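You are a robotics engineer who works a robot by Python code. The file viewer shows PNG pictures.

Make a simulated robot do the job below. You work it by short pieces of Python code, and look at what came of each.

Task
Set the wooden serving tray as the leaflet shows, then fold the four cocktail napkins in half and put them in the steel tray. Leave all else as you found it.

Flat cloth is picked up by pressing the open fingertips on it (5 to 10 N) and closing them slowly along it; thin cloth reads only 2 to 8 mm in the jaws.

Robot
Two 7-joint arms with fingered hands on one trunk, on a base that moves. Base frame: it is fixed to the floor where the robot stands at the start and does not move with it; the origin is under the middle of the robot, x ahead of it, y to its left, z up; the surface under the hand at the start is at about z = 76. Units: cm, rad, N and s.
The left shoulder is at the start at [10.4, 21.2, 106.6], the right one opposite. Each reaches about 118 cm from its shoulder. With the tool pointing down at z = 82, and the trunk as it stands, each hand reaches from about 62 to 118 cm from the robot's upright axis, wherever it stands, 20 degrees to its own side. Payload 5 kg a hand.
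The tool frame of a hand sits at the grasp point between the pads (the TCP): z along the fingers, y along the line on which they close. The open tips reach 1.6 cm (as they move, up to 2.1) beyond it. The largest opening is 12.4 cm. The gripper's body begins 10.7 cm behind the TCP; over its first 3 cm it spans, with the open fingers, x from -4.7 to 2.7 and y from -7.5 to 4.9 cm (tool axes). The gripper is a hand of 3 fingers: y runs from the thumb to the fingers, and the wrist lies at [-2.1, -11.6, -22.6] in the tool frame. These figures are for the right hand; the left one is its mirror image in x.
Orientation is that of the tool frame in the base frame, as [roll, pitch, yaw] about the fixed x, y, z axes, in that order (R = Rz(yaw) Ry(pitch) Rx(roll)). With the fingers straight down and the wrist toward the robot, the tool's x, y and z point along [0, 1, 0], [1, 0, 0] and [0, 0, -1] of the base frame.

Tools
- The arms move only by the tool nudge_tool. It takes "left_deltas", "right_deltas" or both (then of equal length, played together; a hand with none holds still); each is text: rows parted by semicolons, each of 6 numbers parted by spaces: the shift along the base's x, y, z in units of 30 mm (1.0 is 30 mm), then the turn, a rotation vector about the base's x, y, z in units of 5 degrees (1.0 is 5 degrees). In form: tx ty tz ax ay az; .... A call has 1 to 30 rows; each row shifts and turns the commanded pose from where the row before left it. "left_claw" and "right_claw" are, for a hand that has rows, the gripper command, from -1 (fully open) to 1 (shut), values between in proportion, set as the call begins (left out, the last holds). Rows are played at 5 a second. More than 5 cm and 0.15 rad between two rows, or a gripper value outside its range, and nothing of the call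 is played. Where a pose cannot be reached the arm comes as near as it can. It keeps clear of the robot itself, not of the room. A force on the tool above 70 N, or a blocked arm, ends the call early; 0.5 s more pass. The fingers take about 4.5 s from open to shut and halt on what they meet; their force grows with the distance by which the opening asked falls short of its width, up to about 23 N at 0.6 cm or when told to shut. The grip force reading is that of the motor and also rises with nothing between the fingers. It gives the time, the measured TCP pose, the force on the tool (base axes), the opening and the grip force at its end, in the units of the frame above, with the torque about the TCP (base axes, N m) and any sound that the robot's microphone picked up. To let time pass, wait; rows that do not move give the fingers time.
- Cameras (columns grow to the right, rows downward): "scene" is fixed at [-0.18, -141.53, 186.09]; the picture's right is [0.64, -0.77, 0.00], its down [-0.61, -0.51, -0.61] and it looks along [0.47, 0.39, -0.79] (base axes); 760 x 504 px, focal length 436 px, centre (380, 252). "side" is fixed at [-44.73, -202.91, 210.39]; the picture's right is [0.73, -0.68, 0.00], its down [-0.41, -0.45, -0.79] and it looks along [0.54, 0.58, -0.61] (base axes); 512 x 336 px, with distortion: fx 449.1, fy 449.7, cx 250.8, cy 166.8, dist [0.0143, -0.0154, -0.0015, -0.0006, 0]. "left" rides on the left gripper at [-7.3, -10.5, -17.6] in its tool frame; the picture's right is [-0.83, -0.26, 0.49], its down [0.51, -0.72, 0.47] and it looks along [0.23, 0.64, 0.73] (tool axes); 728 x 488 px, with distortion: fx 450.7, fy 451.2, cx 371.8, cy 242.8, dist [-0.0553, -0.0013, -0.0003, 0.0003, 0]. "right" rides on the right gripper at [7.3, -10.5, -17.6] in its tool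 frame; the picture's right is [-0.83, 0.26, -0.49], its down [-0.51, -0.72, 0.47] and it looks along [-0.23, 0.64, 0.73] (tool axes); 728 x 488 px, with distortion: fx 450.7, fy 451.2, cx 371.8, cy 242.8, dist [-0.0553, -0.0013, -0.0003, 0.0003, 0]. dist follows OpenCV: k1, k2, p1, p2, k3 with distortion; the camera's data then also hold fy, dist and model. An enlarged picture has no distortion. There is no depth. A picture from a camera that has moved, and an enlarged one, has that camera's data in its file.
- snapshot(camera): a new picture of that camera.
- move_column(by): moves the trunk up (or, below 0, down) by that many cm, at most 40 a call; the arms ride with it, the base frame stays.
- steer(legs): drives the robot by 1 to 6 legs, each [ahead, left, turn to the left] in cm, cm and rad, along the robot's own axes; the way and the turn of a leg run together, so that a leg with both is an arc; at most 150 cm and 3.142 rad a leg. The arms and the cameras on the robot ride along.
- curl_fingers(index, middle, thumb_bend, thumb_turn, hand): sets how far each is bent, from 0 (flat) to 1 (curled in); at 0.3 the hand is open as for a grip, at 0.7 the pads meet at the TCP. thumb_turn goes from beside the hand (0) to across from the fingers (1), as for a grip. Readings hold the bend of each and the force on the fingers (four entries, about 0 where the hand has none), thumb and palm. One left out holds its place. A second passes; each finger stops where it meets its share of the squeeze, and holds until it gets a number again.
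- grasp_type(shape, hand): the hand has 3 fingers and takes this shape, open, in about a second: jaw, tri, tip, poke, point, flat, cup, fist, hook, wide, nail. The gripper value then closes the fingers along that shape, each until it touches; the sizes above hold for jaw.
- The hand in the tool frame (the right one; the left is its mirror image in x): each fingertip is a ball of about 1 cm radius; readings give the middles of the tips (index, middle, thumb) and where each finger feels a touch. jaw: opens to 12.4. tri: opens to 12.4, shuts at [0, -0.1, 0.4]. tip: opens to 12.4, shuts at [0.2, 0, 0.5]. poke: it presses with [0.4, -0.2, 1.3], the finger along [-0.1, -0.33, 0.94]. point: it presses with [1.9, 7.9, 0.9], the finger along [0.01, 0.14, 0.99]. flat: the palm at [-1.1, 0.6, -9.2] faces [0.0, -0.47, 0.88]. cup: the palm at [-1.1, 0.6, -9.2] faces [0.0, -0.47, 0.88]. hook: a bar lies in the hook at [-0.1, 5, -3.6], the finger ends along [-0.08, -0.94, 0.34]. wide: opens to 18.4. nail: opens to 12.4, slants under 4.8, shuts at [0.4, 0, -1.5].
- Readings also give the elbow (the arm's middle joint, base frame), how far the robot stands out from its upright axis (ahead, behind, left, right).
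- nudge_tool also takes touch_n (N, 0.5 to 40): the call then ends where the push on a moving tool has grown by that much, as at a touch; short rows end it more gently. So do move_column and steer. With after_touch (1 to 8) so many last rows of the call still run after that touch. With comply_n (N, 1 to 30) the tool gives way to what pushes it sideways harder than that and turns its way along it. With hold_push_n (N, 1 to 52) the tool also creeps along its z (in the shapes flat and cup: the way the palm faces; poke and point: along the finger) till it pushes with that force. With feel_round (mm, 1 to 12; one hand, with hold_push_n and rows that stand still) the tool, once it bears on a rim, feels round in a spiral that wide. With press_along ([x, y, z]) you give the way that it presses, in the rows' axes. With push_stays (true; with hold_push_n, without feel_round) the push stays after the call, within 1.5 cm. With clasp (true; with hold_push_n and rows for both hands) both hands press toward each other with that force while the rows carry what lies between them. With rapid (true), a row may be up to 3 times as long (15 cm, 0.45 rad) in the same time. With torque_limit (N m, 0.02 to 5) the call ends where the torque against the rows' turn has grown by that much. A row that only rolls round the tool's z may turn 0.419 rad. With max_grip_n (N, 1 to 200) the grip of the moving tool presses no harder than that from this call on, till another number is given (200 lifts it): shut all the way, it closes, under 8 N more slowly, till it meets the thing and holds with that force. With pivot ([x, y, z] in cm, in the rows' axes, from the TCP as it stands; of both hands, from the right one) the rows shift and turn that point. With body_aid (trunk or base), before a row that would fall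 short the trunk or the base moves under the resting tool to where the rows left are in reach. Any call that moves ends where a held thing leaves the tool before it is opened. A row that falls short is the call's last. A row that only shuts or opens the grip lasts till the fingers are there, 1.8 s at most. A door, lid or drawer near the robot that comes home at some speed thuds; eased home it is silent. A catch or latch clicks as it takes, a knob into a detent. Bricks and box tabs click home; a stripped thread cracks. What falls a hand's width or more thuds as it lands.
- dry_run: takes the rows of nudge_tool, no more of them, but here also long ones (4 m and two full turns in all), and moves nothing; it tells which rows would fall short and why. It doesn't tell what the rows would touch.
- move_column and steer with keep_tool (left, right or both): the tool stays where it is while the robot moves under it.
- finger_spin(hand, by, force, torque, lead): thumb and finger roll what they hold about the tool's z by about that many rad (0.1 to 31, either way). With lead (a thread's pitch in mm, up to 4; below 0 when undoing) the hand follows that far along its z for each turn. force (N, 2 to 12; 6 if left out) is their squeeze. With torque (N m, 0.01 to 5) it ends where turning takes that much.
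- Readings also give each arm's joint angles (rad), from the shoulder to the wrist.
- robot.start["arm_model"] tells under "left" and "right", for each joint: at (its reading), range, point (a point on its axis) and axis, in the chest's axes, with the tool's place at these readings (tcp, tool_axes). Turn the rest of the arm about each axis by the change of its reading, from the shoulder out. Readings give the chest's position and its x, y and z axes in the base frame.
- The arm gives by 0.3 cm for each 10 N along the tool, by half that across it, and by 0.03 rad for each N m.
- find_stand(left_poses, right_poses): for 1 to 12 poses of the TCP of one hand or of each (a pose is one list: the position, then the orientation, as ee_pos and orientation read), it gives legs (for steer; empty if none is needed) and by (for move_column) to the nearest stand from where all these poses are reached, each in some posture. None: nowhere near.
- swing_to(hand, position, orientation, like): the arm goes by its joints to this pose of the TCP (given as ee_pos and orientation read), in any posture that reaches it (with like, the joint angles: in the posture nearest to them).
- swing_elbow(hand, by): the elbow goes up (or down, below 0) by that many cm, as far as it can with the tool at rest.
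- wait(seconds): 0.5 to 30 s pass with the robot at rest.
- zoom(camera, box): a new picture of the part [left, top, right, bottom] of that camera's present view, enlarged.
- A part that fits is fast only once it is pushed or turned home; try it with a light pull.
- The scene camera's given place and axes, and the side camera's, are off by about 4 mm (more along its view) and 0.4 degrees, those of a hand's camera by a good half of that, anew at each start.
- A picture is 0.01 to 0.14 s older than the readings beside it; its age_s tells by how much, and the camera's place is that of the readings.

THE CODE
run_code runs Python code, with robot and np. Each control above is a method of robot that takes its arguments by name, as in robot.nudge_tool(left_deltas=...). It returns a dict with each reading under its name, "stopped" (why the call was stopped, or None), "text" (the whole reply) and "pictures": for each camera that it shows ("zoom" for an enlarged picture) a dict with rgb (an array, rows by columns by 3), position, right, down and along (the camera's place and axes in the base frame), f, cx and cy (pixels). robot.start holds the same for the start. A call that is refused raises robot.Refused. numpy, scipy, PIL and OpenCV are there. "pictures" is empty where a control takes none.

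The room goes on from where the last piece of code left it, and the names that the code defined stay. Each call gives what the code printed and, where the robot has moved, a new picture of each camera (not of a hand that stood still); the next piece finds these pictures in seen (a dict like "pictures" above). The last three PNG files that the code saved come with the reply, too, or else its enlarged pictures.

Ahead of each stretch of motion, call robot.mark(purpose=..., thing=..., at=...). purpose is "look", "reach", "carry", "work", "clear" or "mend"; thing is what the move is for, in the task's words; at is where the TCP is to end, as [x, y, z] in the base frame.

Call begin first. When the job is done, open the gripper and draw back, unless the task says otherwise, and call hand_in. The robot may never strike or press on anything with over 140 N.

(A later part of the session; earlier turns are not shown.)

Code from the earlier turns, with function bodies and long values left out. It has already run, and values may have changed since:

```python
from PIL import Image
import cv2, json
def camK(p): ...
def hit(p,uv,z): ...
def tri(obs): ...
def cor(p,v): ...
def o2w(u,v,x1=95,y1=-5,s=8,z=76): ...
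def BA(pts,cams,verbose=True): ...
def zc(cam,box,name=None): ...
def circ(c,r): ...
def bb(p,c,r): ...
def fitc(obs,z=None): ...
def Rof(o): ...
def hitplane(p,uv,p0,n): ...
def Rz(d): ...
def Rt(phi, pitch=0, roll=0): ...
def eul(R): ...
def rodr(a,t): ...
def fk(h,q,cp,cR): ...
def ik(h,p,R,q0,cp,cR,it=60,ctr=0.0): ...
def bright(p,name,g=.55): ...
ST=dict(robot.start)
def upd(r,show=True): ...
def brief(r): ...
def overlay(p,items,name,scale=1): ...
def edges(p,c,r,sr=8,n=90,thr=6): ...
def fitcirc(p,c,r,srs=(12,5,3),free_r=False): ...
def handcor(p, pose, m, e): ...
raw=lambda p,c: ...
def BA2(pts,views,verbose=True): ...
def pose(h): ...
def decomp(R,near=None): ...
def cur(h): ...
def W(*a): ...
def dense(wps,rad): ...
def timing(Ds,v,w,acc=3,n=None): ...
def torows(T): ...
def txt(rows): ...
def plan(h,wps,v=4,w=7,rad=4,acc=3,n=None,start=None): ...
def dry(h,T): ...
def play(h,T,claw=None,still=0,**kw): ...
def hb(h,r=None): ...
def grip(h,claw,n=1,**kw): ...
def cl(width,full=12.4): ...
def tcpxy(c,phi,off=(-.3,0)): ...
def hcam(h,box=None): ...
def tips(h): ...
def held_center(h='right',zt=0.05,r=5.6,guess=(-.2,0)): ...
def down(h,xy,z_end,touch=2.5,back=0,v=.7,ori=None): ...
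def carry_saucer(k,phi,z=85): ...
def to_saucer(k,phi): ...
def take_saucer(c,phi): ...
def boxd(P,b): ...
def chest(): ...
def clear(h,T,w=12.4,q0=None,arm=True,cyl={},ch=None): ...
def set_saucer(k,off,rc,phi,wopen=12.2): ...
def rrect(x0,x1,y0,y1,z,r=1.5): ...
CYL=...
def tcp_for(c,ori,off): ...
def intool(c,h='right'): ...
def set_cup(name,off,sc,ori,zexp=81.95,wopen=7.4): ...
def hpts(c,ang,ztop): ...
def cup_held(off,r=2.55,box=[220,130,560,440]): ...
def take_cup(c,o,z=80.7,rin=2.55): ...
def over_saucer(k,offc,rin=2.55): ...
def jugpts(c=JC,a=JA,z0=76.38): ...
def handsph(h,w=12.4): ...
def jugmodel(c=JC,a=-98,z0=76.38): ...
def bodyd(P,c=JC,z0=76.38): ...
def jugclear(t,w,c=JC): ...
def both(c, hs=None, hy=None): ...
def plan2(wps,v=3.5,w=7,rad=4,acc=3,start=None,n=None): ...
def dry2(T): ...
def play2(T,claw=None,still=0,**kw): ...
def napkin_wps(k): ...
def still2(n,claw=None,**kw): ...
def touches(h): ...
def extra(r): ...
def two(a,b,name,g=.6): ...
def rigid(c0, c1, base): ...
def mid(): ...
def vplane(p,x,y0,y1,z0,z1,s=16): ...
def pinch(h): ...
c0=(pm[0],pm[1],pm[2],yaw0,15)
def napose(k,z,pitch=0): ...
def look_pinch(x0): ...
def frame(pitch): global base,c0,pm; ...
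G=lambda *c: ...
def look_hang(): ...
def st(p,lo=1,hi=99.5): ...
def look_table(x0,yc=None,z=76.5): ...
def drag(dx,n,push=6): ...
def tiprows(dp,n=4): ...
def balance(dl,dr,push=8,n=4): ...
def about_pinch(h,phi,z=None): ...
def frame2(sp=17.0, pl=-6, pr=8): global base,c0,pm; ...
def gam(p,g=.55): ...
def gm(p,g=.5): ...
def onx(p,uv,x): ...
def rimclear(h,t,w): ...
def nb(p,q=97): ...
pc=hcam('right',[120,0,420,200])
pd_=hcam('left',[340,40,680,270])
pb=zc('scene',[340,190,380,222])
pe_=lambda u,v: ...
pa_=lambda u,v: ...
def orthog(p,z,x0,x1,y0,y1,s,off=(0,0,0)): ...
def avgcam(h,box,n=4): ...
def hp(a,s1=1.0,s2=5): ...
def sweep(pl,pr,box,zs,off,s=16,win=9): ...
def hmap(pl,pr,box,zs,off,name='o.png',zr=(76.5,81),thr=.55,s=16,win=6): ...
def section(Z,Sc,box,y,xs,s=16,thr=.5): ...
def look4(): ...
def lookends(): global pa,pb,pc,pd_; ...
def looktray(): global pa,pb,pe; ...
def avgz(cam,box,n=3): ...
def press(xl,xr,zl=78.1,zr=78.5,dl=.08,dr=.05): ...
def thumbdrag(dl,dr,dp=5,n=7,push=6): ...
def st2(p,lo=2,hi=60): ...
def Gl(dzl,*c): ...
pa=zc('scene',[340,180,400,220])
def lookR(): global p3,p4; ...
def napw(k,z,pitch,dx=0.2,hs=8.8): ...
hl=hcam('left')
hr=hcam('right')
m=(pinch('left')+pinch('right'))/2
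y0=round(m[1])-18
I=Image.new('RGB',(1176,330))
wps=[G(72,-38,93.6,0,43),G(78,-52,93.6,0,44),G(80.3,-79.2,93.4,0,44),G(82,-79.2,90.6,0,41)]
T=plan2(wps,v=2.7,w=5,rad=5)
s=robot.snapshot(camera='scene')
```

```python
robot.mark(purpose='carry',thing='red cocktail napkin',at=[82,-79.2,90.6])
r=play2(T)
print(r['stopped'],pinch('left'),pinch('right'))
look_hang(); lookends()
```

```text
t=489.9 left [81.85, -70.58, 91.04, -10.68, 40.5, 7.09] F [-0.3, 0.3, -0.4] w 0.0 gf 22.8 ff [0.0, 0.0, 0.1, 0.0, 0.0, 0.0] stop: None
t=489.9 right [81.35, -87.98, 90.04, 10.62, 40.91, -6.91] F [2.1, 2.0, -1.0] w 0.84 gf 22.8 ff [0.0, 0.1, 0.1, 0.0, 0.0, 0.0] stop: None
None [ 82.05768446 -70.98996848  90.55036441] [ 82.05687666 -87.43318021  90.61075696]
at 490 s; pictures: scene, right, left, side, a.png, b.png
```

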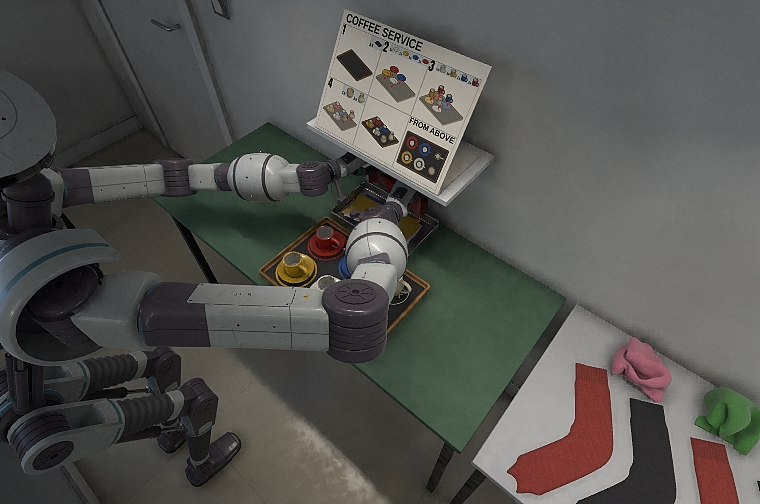

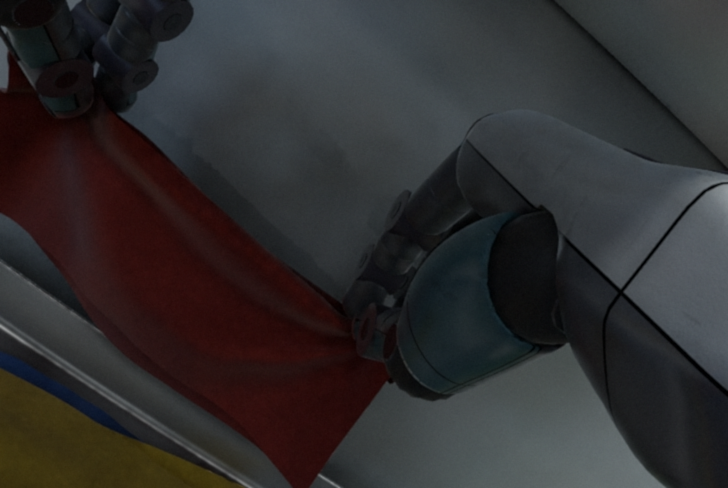

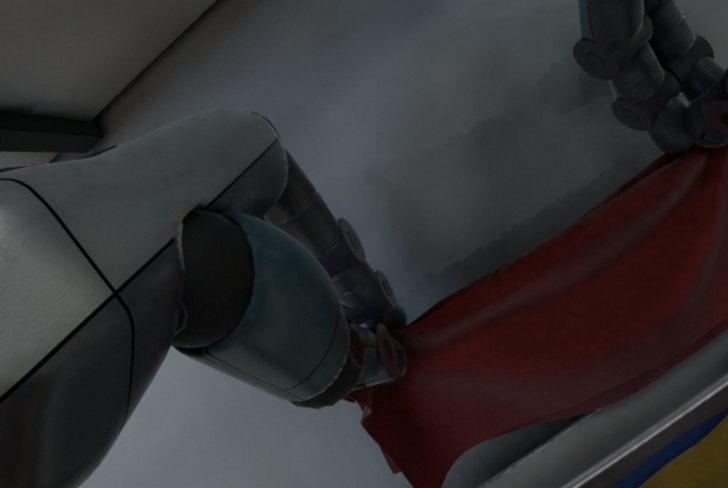

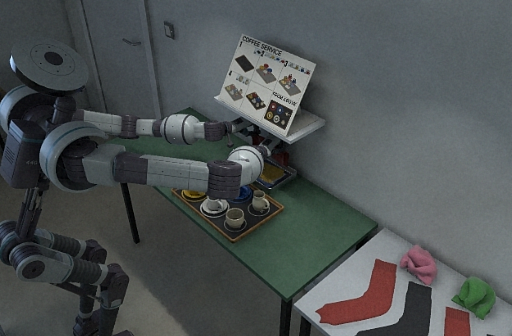

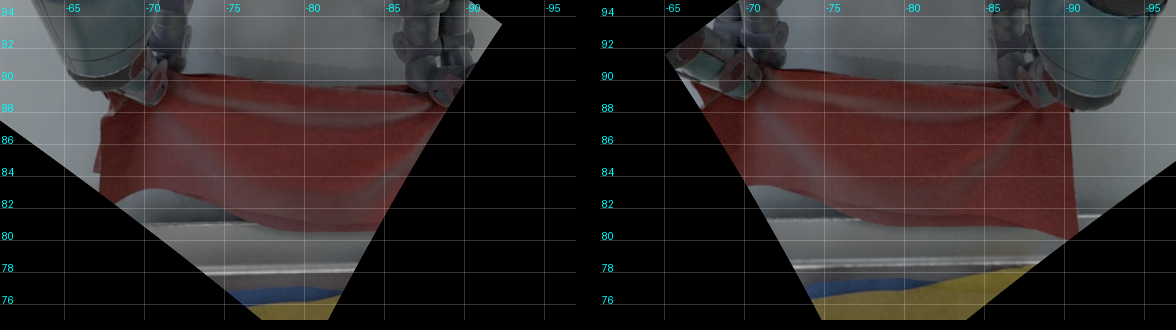

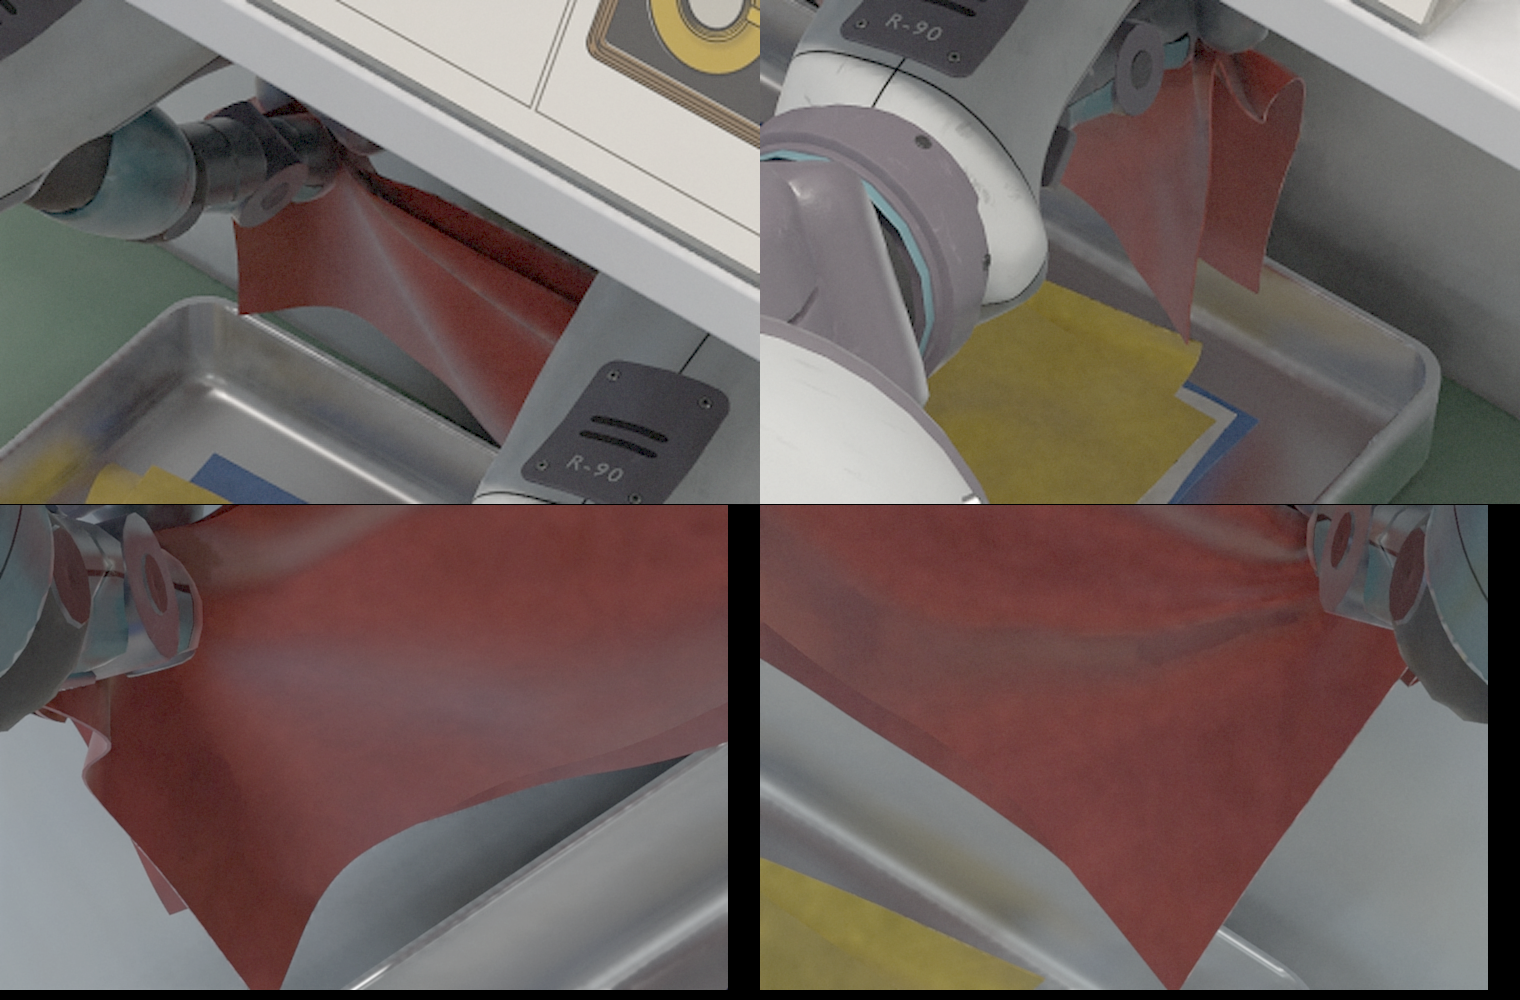

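```python
def ray(p,u,v):
    d=np.array(p['along'])+np.array(p['right'])*(u-p['cx'])/p['f']+np.array(p['down'])*(v-p['cy'])/p['f']
    return np.array(p['position']),d/np.linalg.norm(d)
def ony(p,u,v,y):
    o,d=ray(p,u,v); return o+d*(y-o[1])/d[1]
for y in(-90,-91,-92):
    print(y,[ony(pb,u-760,v,y).round(1) for u,v in[(1188,343),(1258,292),(1300,80),(1262,120),(1215,60)]])
ps=avgz('side',[262,138,304,176]) if False else zc('side',[262,138,304,176])
pb2=zc('scene',[398,190,440,226])
I=Image.new('RGB',(1400,700)); I.paste(gm(ps,.6).resize((700,634),Image.BICUBIC),(0,0)); I.paste(gm(pb2,.6),(700,0)); I.save('a.png'); print(ps['rgb'].shape,pb2['rgb'].shape)
```

```text
-90 [array([ 80.1, -90. ,  81.1]), array([ 83.2, -90. ,  80.4]), array([ 84.1, -90. ,  87.6]), array([ 82.5, -90. ,  87.4]), array([ 80.1, -90. ,  91.4])]
-91 [array([ 78.6, -91. ,  83.2]), array([ 81.6, -91. ,  82.5]), array([ 82.5, -91. ,  89.5]), array([ 80.9, -91. ,  89.3]), array([ 78.5, -91. ,  93.2])]
-92 [array([ 77. , -92. ,  85.2]), array([ 80. , -92. ,  84.5]), array([ 80.8, -92. ,  91.4]), array([ 79.3, -92. ,  91.2]), array([ 77., -92.,  95.])]
(333, 512, 3) (504, 760, 3)
at 490 s; pictures: a.png
```

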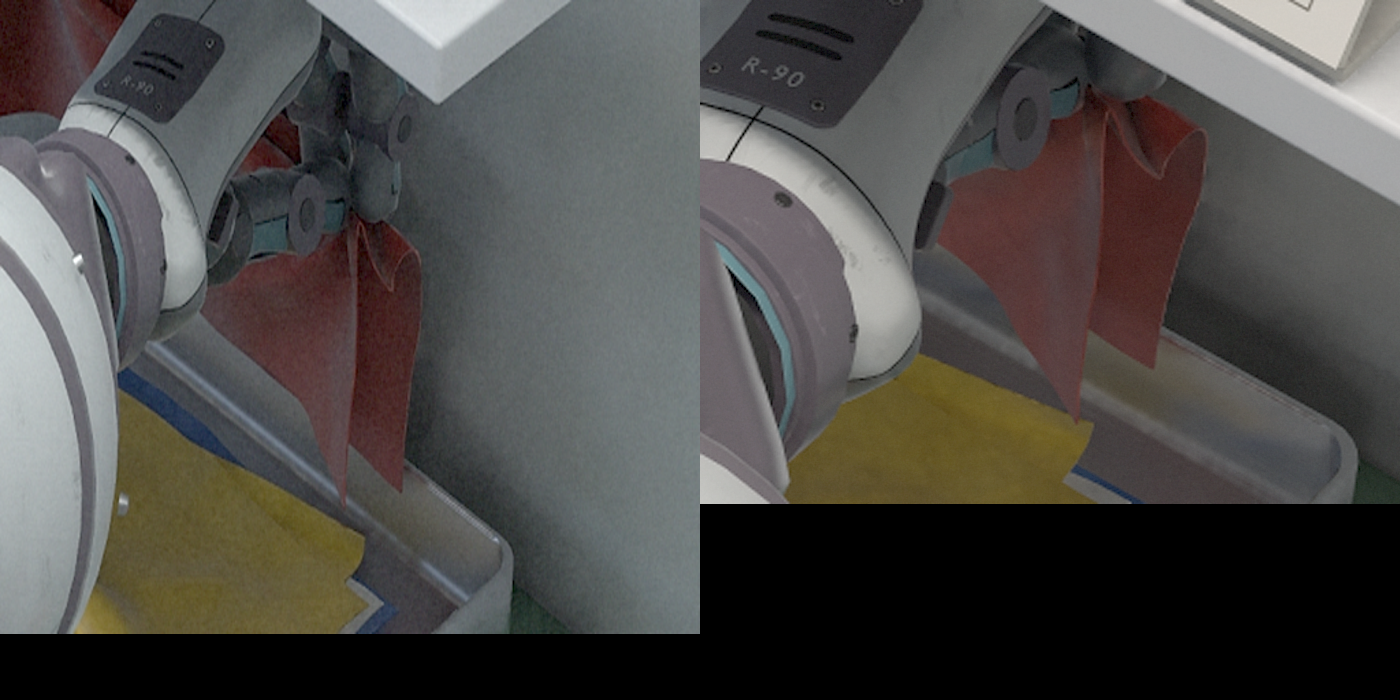

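```python
def ray(p,uv):
    K,d,R,c=camK(p)
    n=cv2.undistortPoints(np.array(uv,float).reshape(-1,1,2),K,d).reshape(-1,2)
    v=np.c_[n,np.ones(len(n))]@R
    return c,v/np.linalg.norm(v,axis=1,keepdims=True)
def ony(p,uv,y):
    c,v=ray(p,uv); v=v[0]; return (c+v*(y-c[1])/v[1]).round(1)
# right near corner: scene + right cam
print(tri([(pb,(1188-760,343)),(pc,(1175-760,995-505))]))
# left near corner: scene + left cam
print(tri([(pa,(241,314)),(pd_,(270,1005-505))]))
k=512/700
print(tri([(pb2,(1079-700,424)),(ps,(345*k,507*333/634))]))
print(tri([(pb2,(1155-700,369)),(ps,(402*k,492*333/634))]))
print(tri([(pb2,(1200-700,130)),(ps,(416*k,250*333/634))]))
hl=hcam('left'); hr=hcam('right')
I=Image.new('RGB',(1456,980)); I.paste(nb(hcam('left',[300,280,480,480])),(0,0)); I.paste(nb(hcam('right',[0,20,180,240])),(728,0)); I.paste(nb(hcam('left',[540,90,728,300])),(0,490)); I.paste(nb(hcam('right',[240,240,440,440])),(728,490)); I.save('a.png')
```

```text
(array([ 80.01570783, -90.07158775,  81.43997956]), [array([ 0.8, -5.3]), array([-1.1,  8.1])])
(array([ 82.07588805, -67.17029426,  82.0446075 ]), [array([4.7, 8.5]), array([-13.8,  -2.6])])
(array([ 79.90956948, -90.17778657,  81.38089323]), [array([ 0. , -0.2]), array([ 0.2, -0.2])])
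(array([ 83.91891749, -89.57741889,  79.47072829]), [array([ 0.2, -0.3]), array([ 0.1, -0.1])])
(array([ 82.64320245, -90.86552602,  89.29471736]), [array([ 1.3, -1.1]), array([-0.3,  0.2])])
at 490 s; pictures: a.png
```

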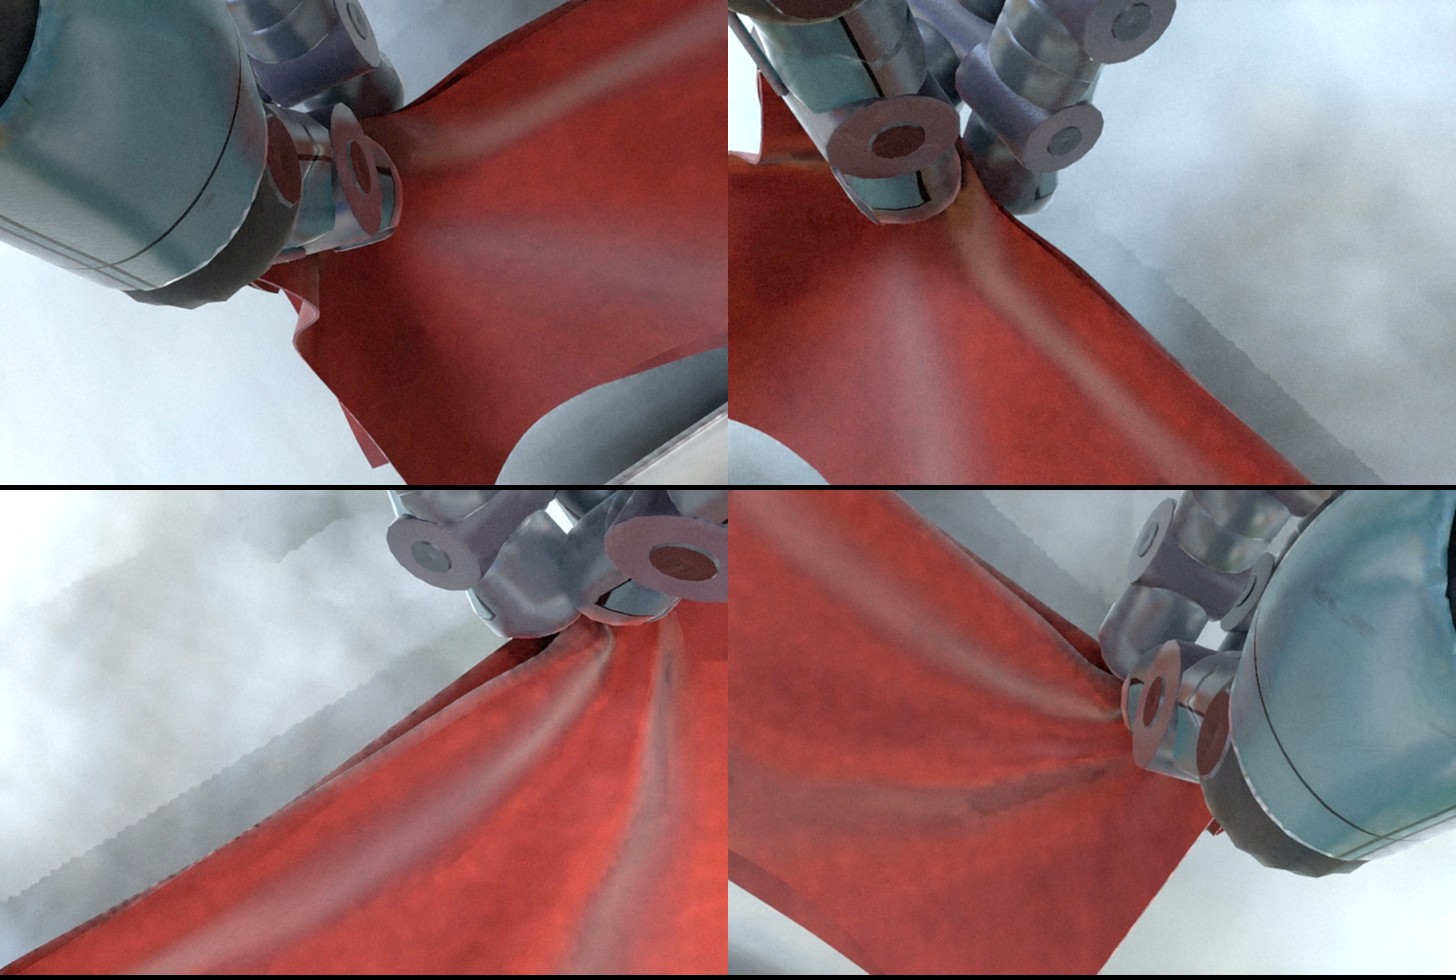

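```python
p1=hcam('left',[300,280,480,480]); print(p1['rgb'].shape, p1['position'])
for x in(82,83,84,85): print(onx(p1,(373,467),x), onx(p1,(297,345),x))
print(ST['left_fingertips'] if 'left_fingertips' in ST else [k for k in ST])
print(tips('left').round(1),tips('right').round(1))
for c in [(81.6,-79.3,88.0,0,36),(79.5,-79.4,85.8,0,30),(75.5,-79.4,83.2,0,19),(71.5,-79.4,80.8,0,5),(71.2,-79.4,80.4,0,4)]:
    g=G(*c); print(c,[ (g[h].round(1).tolist(),rimclear(h,g[h],0.5),rimclear(h,g[h],3.5)) for h in g])
```

```text
(485, 728, 3) [ 61.7791477  -76.43951885  96.95581699]
[ 82.  -67.   84.6] [ 82.  -67.5  87.8]
[ 83.  -66.6  84. ] [ 83.  -67.1  87.3]
[ 84.  -66.1  83.4] [ 84.  -66.6  86.9]
[ 85.  -65.6  82.8] [ 85.  -66.2  86.4]
[[-0.82, 0.77, 0.59], [1.62, 0.21, 0.46], [-0.04, -0.98, 0.42]]
[[ 82.7 -71.5  91. ]
 [ 82.5 -69.   91. ]
 [ 81.4 -70.5  90.1]] [[ 82.6 -86.9  90.8]
 [ 82.7 -89.3  90.8]
 [ 81.5 -88.   90.5]]
(81.6, -79.3, 88.0, 0, 36) [([81.4, -70.7, 88.5, -9.9, 35.6, 5.8], (np.float64(11.7), 4, np.float64(7.3)), (np.float64(11.4), 4, np.float64(7.1))), ([80.9, -88.1, 87.6, 9.9, 35.6, -5.8], (np.float64(10.4), 4, np.float64(6.9)), (np.float64(10.1), 4, np.float64(7.0)))]
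(79.5, -79.4, 85.8, 0, 30) [([79.4, -70.8, 86.3, -9.2, 29.7, 4.6], (np.float64(9.4), 4, np.float64(6.4)), (np.float64(9.2), 4, np.float64(6.6))), ([78.7, -88.2, 85.4, 9.2, 29.7, -4.6], (np.float64(8.1), 4, np.float64(6.2)), (np.float64(7.9), 4, np.float64(6.1)))]
(75.5, -79.4, 83.2, 0, 19) [([75.5, -70.8, 83.7, -8.5, 18.8, 2.7], (np.float64(6.2), 3, np.float64(6.6)), (np.float64(5.5), 3, np.float64(6.1))), ([74.7, -88.2, 83.0, 8.5, 18.8, -2.7], (np.float64(4.8), 3, np.float64(7.0)), (np.float64(4.1), 3, np.float64(6.8)))]
(71.5, -79.4, 80.8, 0, 5) [([71.6, -70.8, 81.3, -8.0, 5.0, 0.7], (np.float64(2.4), 3, np.float64(6.9)), (np.float64(2.0), 3, np.float64(7.1))), ([70.6, -88.2, 80.8, 8.0, 5.0, -0.7], (np.float64(1.2), 3, np.float64(7.8)), (np.float64(0.8), 2, np.float64(7.8)))]
(71.2, -79.4, 80.4, 0, 4) [([71.3, -70.8, 80.9, -8.0, 4.0, 0.6], (np.float64(2.0), 3, np.float64(6.9)), (np.float64(1.6), 3, np.float64(6.9))), ([70.3, -88.2, 80.4, 8.0, 4.0, -0.6], (np.float64(0.8), 3, np.float64(7.8)), (np.float64(0.4), 2, np.float64(7.8)))]
at 490 s; pictures: 882_zoom.png
```

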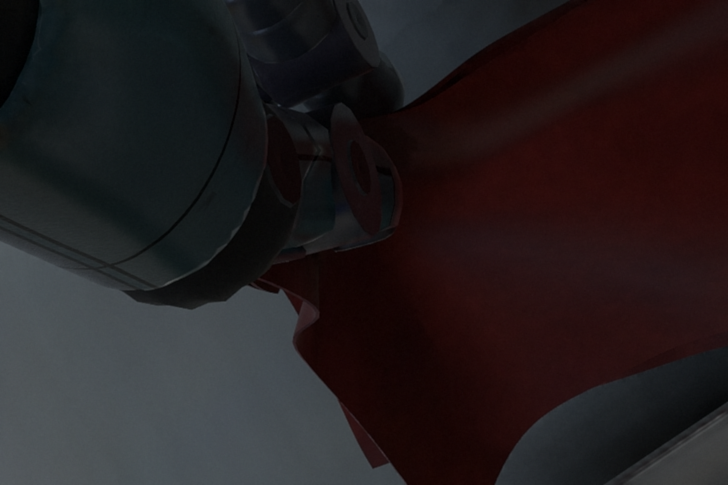

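```python
robot.mark(purpose='work',thing='red cocktail napkin (let the crimped flap drop)',at=[81.9,-70.6,91.0])
r=upd(robot.curl_fingers(middle=0.52,hand='left'),False); hb('left',r)
print(tips('left').round(1))
look_hang(); lookends()
```

```text
t=491.6 left [81.82, -70.6, 91.07, -10.68, 40.5, 7.09] F [-0.3, -1.2, -0.3] w 0.36 gf 0.0 ff [0.0, 0.1, 0.0, 0.0, 0.0, 0.0] stop: None
[[ 82.6 -71.4  90.9]
 [ 84.2 -69.4  92.5]
 [ 81.6 -70.   90.6]]
at 492 s; pictures: scene, left, side, a.png, b.png
```

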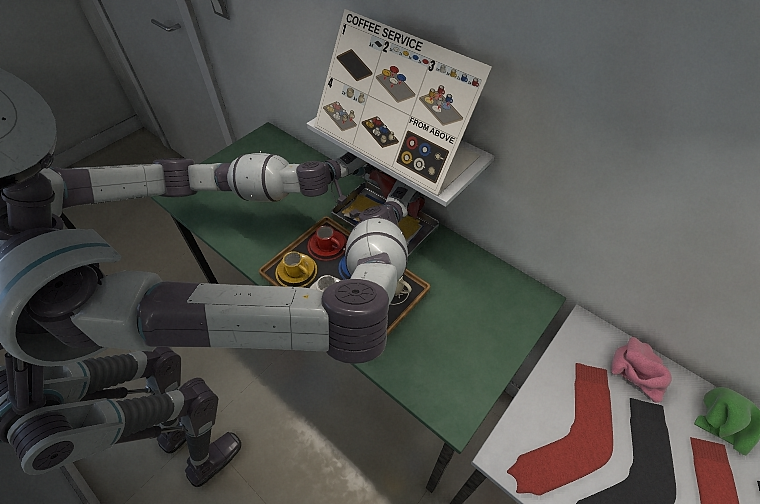

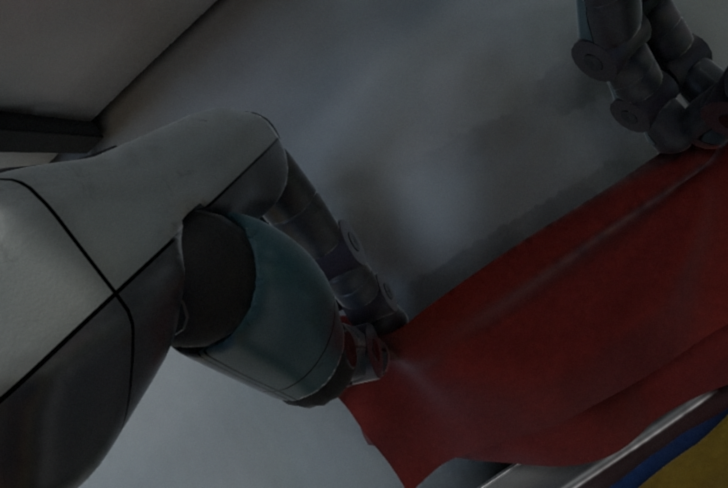

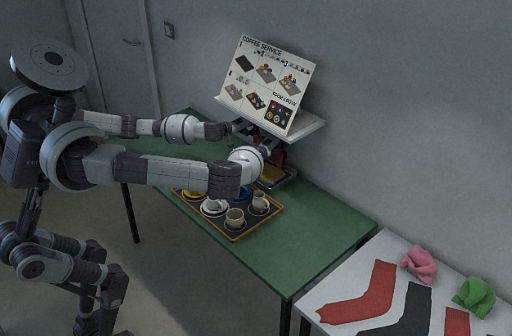

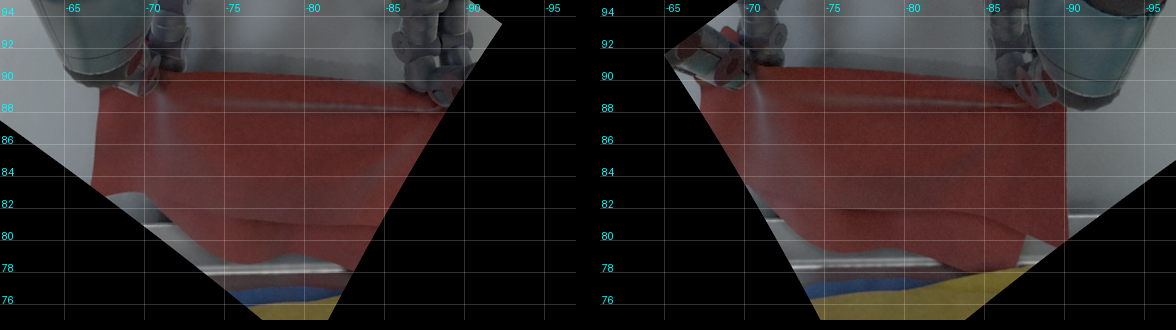

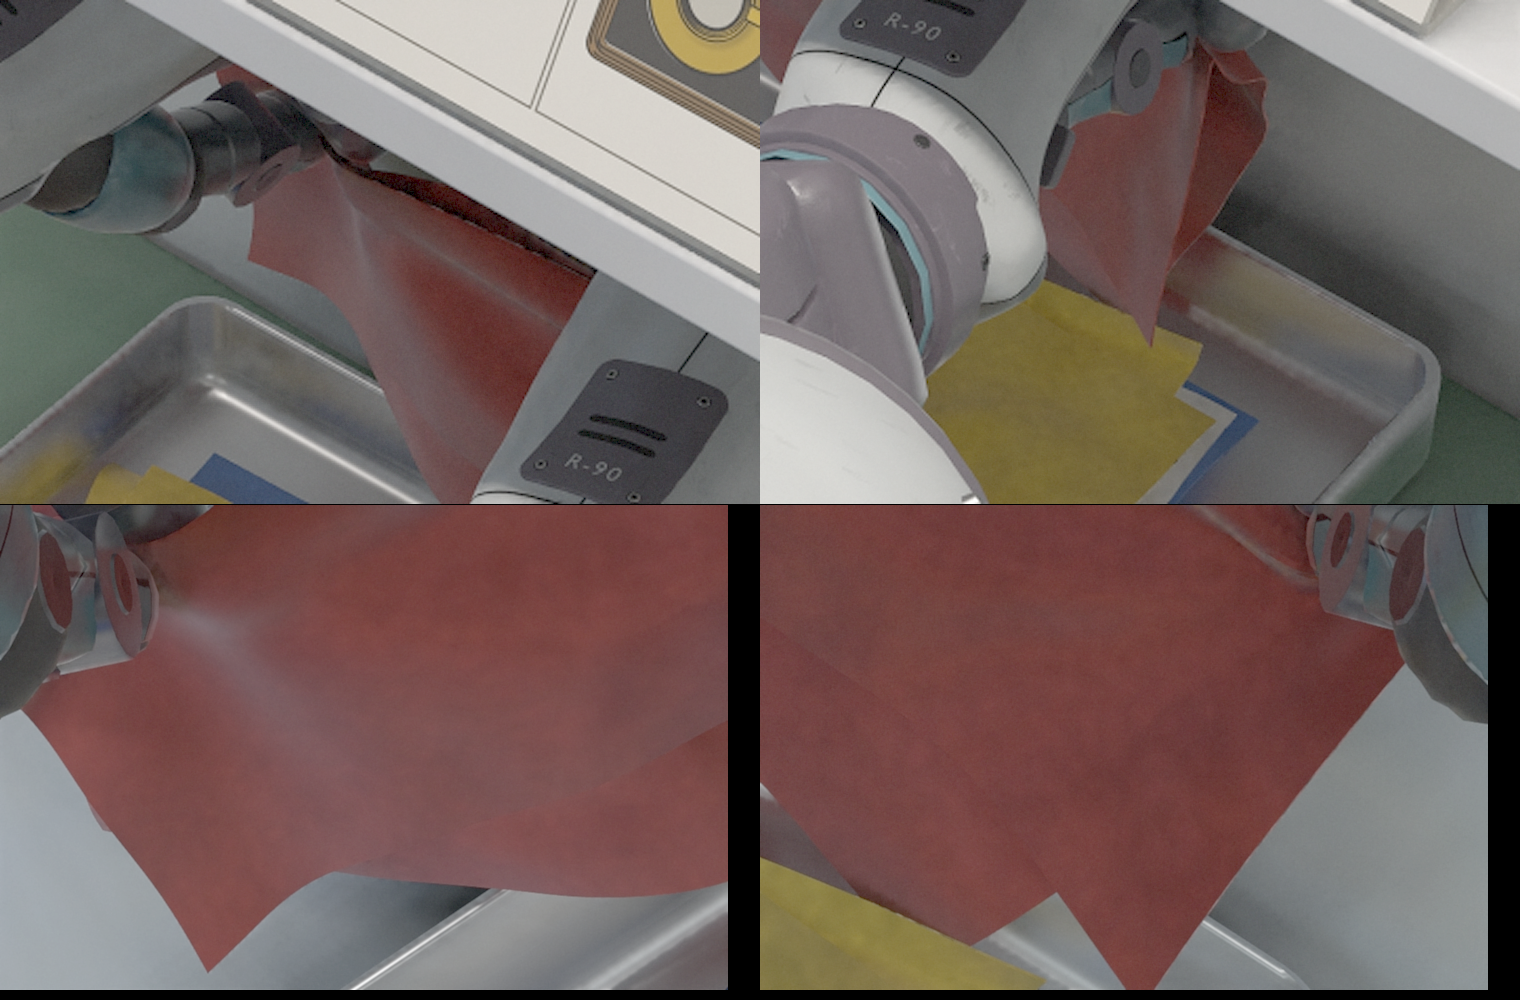

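```python
look_hang()
ps=zc('side',[262,138,304,176]); pb2=zc('scene',[392,190,440,230]); pa2=zc('scene',[355,155,400,195]); ps2=zc('side',[240,118,280,156])
I=Image.new('RGB',(1520,1010)); I.paste(gm(pa2,.6),(0,0)); I.paste(gm(pb2,.6),(760,0)); I.paste(gm(ps2,.6).resize((768,500),Image.BICUBIC),(0,505)); I.paste(gm(ps,.6).resize((768,500),Image.BICUBIC),(760,505)); I.save('b.png')
I=Image.new('RGB',(1456,980)); I.paste(nb(hcam('left',[300,280,600,488])),(0,0)); I.paste(nb(hcam('right',[0,0,240,240])),(728,0)); I.paste(nb(hcam('left',[480,90,728,488])),(0,490)); I.paste(nb(hcam('right',[100,240,440,488])),(728,490)); I.save('c.png')
```

```text
at 492 s; pictures: a.png, b.png, c.png
```

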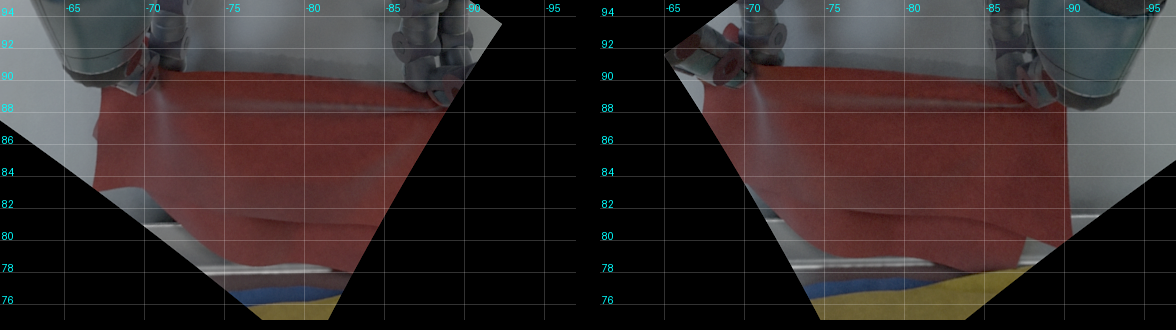

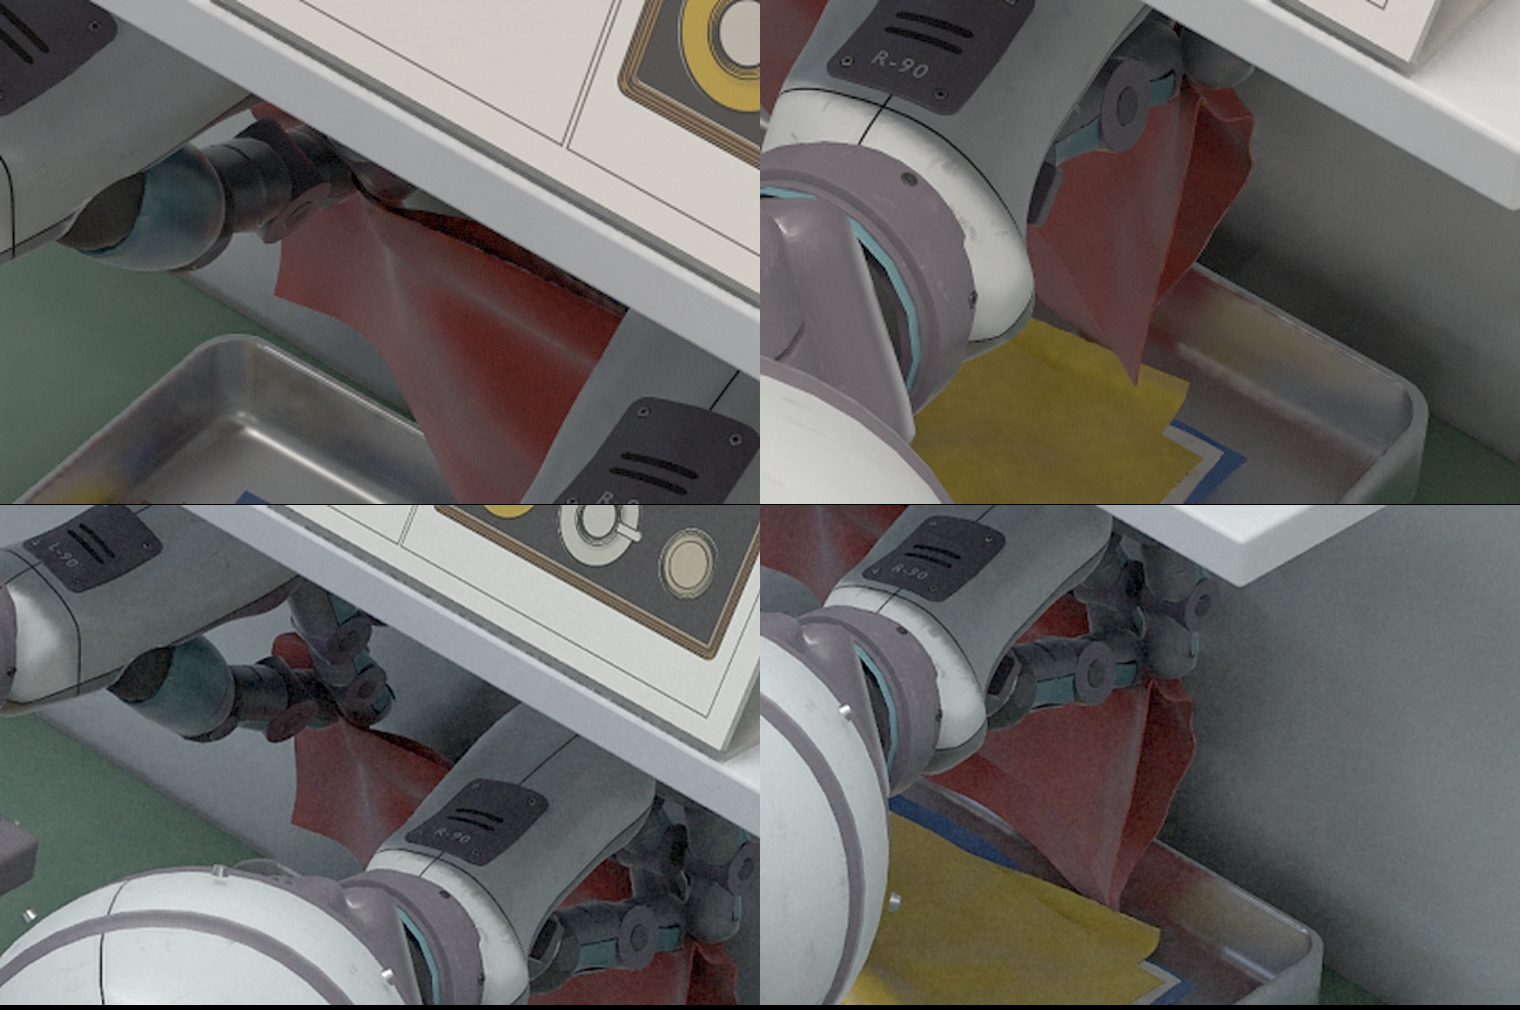

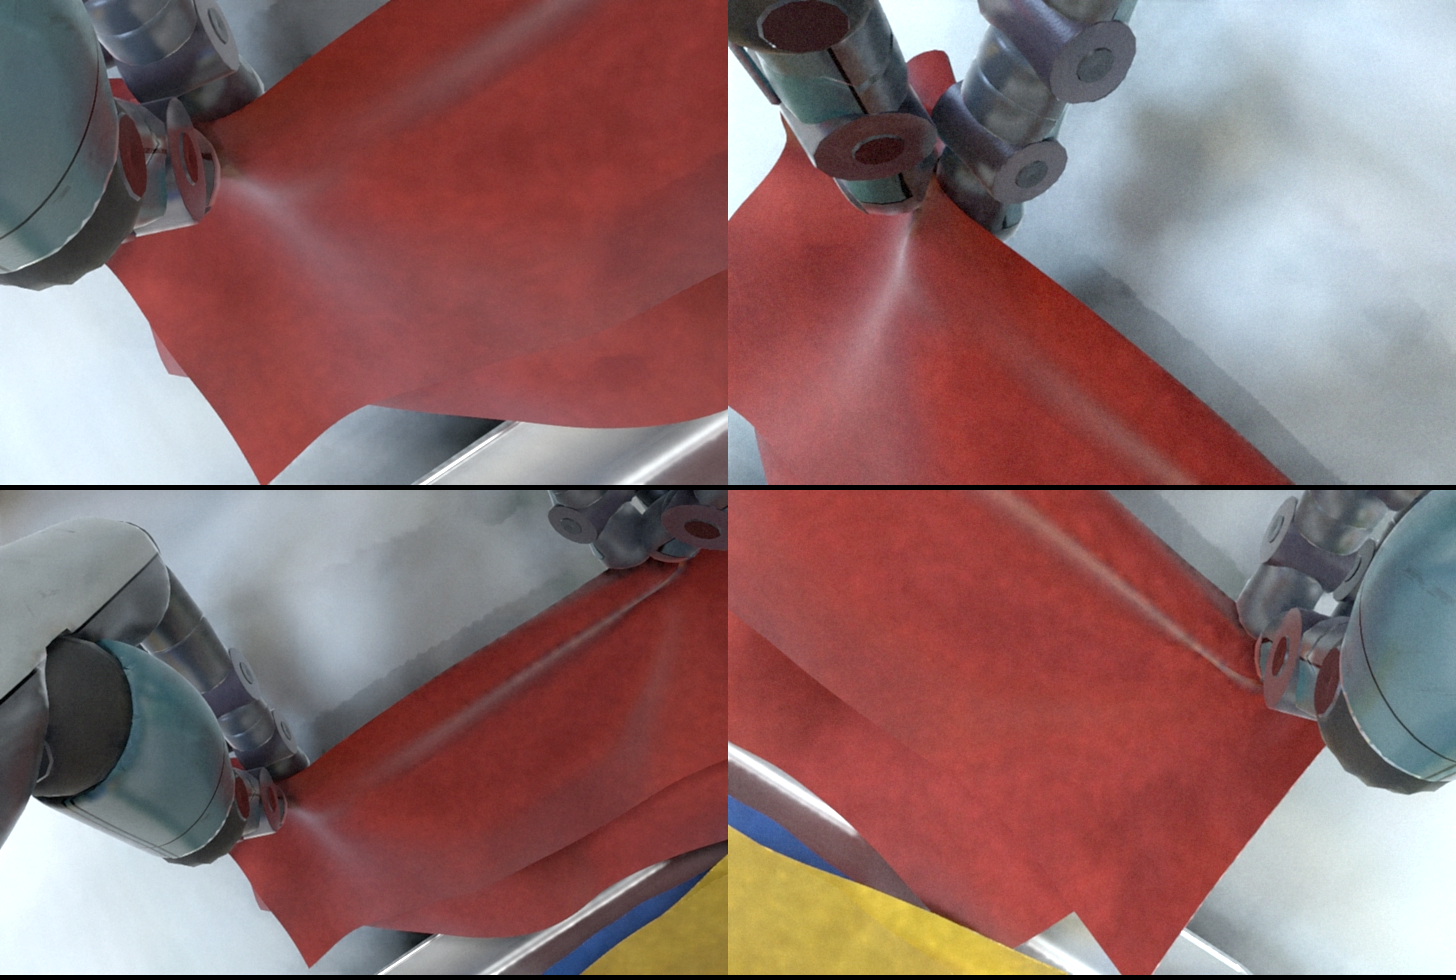

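```python
k=512/768; kv=333/500
print('near R',tri([(pb2,(1137-760,386)),(ps,((1114-760)*k,(910-505)*kv))]))
hr2=hcam('right',[100,300,400,488]); hl2=hcam('left',[300,280,600,488]); 
print('near L',tri([(pa2,(275,294)),(ps2,(292*k,(825-505)*kv))]), tri([(pa2,(275,294)),(hl2,(266,486))]))
print('crest L',tri([(ps2,(283*k,(635-505)*kv)),(hcam('right',[0,0,240,240]),(935-728,52))]))
for x in(82,83,84): print('far L',onx(hl2,(170,373),x))
hr3=hcam('right',[100,240,440,488])
for x in(80,81,82,83): print('far R hem',onx(hr3,(1017-728,948-490),x),onx(hr3,(1073-728,912-490),x))
print(pinch('left'),pinch('right'))
```

```text
near R (array([ 79.75737816, -89.1061031 ,  80.60549585]), [array([ 1.1, -0.8]), array([-0.3,  0.1])])
near L (array([ 84.3794596 , -65.07495181,  81.61738377]), [array([-0.3, -0.1]), array([ 0.3, -0.2])]) (array([ 83.60954694, -66.01684288,  82.37583655]), [array([6.6, 9.1]), array([-12.8,  -0.7])])
crest L (array([ 80.20220269, -69.77991955,  93.90555815]), [array([9.4, 5.4]), array([-20.6, -30.1])])
far L [ 82.  -67.   86.8]
far L [ 83.  -66.5  86.3]
far L [ 84.  -66.1  85.7]
far R hem [ 80.  -86.5  80.3] [ 80.  -87.   81.9]
far R hem [ 81.  -86.7  79.5] [ 81.  -87.3  81.2]
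far R hem [ 82.  -87.   78.7] [ 82.  -87.5  80.5]
far R hem [ 83.  -87.2  77.9] [ 83.  -87.8  79.8]
[ 82.07424572 -70.70248207  90.74749956] [ 82.03687666 -87.39318021  90.63075696]
at 492 s; pictures: 902_zoom.png, 903_zoom.png, 904_zoom.png
```

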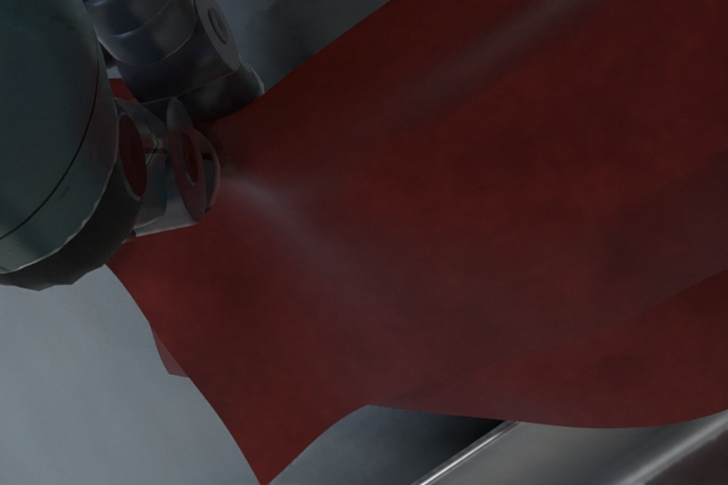

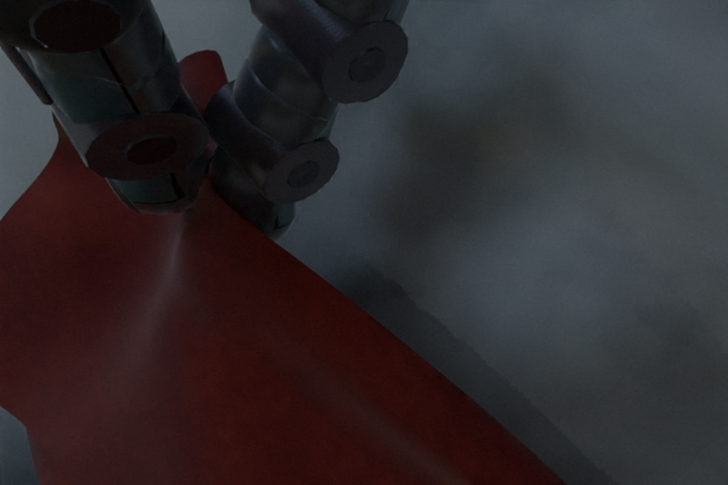

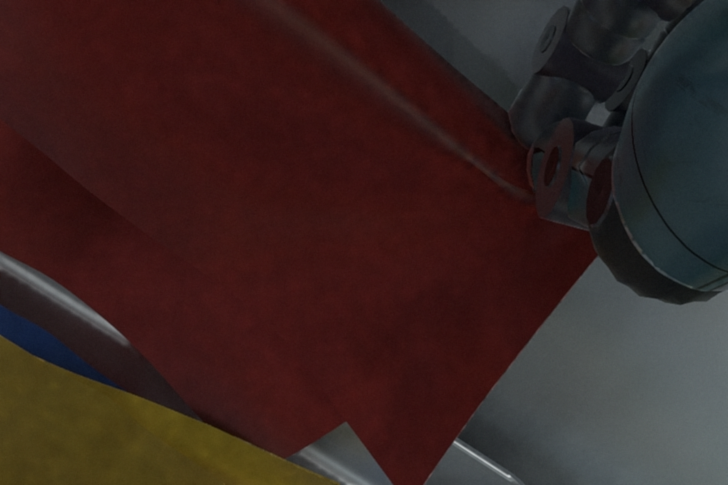

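```python
LOC={h:pose(h)[1].T@(pinch(h)-pose(h)[0]) for h in('left','right')}
def Gp(Pl,Pr,pl,pr=None):
    o={}
    for h,P,pt in(('left',Pl,pl),('right',Pr,pl if pr is None else pr)):
        g=G(70,-79,85,0,pt)[h]; o[h]=np.r_[np.array(P,float)-Rt(*g[3:6])@LOC[h],g[3:6]]
    return o
yl,yr=-71.4,-87.7
wps=[Gp((80.3,yl,87.4),(82.9,yr,88.3),33,36),
     Gp((79.6,yl,85.6),(79.0,yr,87.4),28,32),
     Gp((78.0,yl,84.0),(76.4,yr,86.0),22,25),
     Gp((76.0,yl,82.4),(73.9,yr,84.0),15,18),
     Gp((74.6,yl,81.4),(72.2,yr,82.1),9,10),
     Gp((73.8,yl,80.8),(71.4,yr,80.7),6,5)]
T=plan2(wps,v=1.2,w=3,rad=0.8)
print(len(T['left']))
for h in T: print(h,clear(h,T[h],0.5 if h=='right' else 2.0,cyl=CYL),min(rimclear(h,t,0.5) for t in T[h]), T[h][-1].round(1))
print(dry2(T))
pp={h:np.array([t[:3]+Rt(*t[3:6])@LOC[h] for t in T[h]]) for h in T}
print(np.c_[pp['left'][:,[0,2]],pp['right'][:,[0,2]],np.linalg.norm(pp['left']-pp['right'],axis=1)].round(1))
```

```text
20
left {'shelf': (2.5, 19, 16), 'leaflet': (4.6, 18, 16), 'wall': (1.4, 0, 9), 'br1': (3.7, 19, 16), 'jmargin': 0.53, 'ikerr': 0.0} (np.float64(4.0), 3, np.float64(5.4)) [ 73.8 -71.3  81.2  -8.    5.9   0.8]
right {'shelf': (4.6, 19, 16), 'wall': (0.8, 4, 9), 'bcup': (5.8, 19, 4), 'jmargin': 0.64, 'ikerr': 0.0} (np.float64(1.0), 3, np.float64(7.9)) [ 70.5 -88.2  80.7   8.    5.   -0.7]
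every row is in reach
left fingertips at the last pose, as now bent (base frame): [[74.2, -72.1, 80.6], [77.7, -70.3, 81.1], [73.4, -70.5, 80.9]]
right fingertips at the last pose, as now bent (base frame): [[71.9, -87.2, 80.5], [72.0, -89.6, 80.5], [70.9, -88.3, 80.9]]
[[82.1 90.7 82.  90.6 16.7]
 [81.9 90.4 82.1 90.4 16.6]
 [81.5 89.7 82.3 90.  16.6]
 [81.  88.7 82.5 89.4 16.5]
 [80.5 87.7 82.7 88.7 16.5]
 [80.  86.6 82.1 88.1 16.5]
 [80.  86.5 81.  87.9 16.4]
 [79.9 86.4 79.9 87.6 16.3]
 [79.4 85.5 78.8 87.3 16.4]
 [78.9 84.9 77.8 86.8 16.4]
 [78.4 84.4 76.8 86.2 16.5]
 [77.6 83.6 76.  85.6 16.5]
 [77.  83.2 75.1 84.9 16.5]
 [76.3 82.6 74.2 84.2 16.5]
 [75.6 82.1 73.6 83.6 16.5]
 [75.3 81.9 73.  82.9 16.5]
 [74.8 81.5 72.4 82.3 16.5]
 [74.1 81.  71.9 81.5 16.5]
 [73.9 80.8 71.6 81.  16.5]
 [73.8 80.8 71.4 80.7 16.5]]
at 492 s; pictures: scene, side
```

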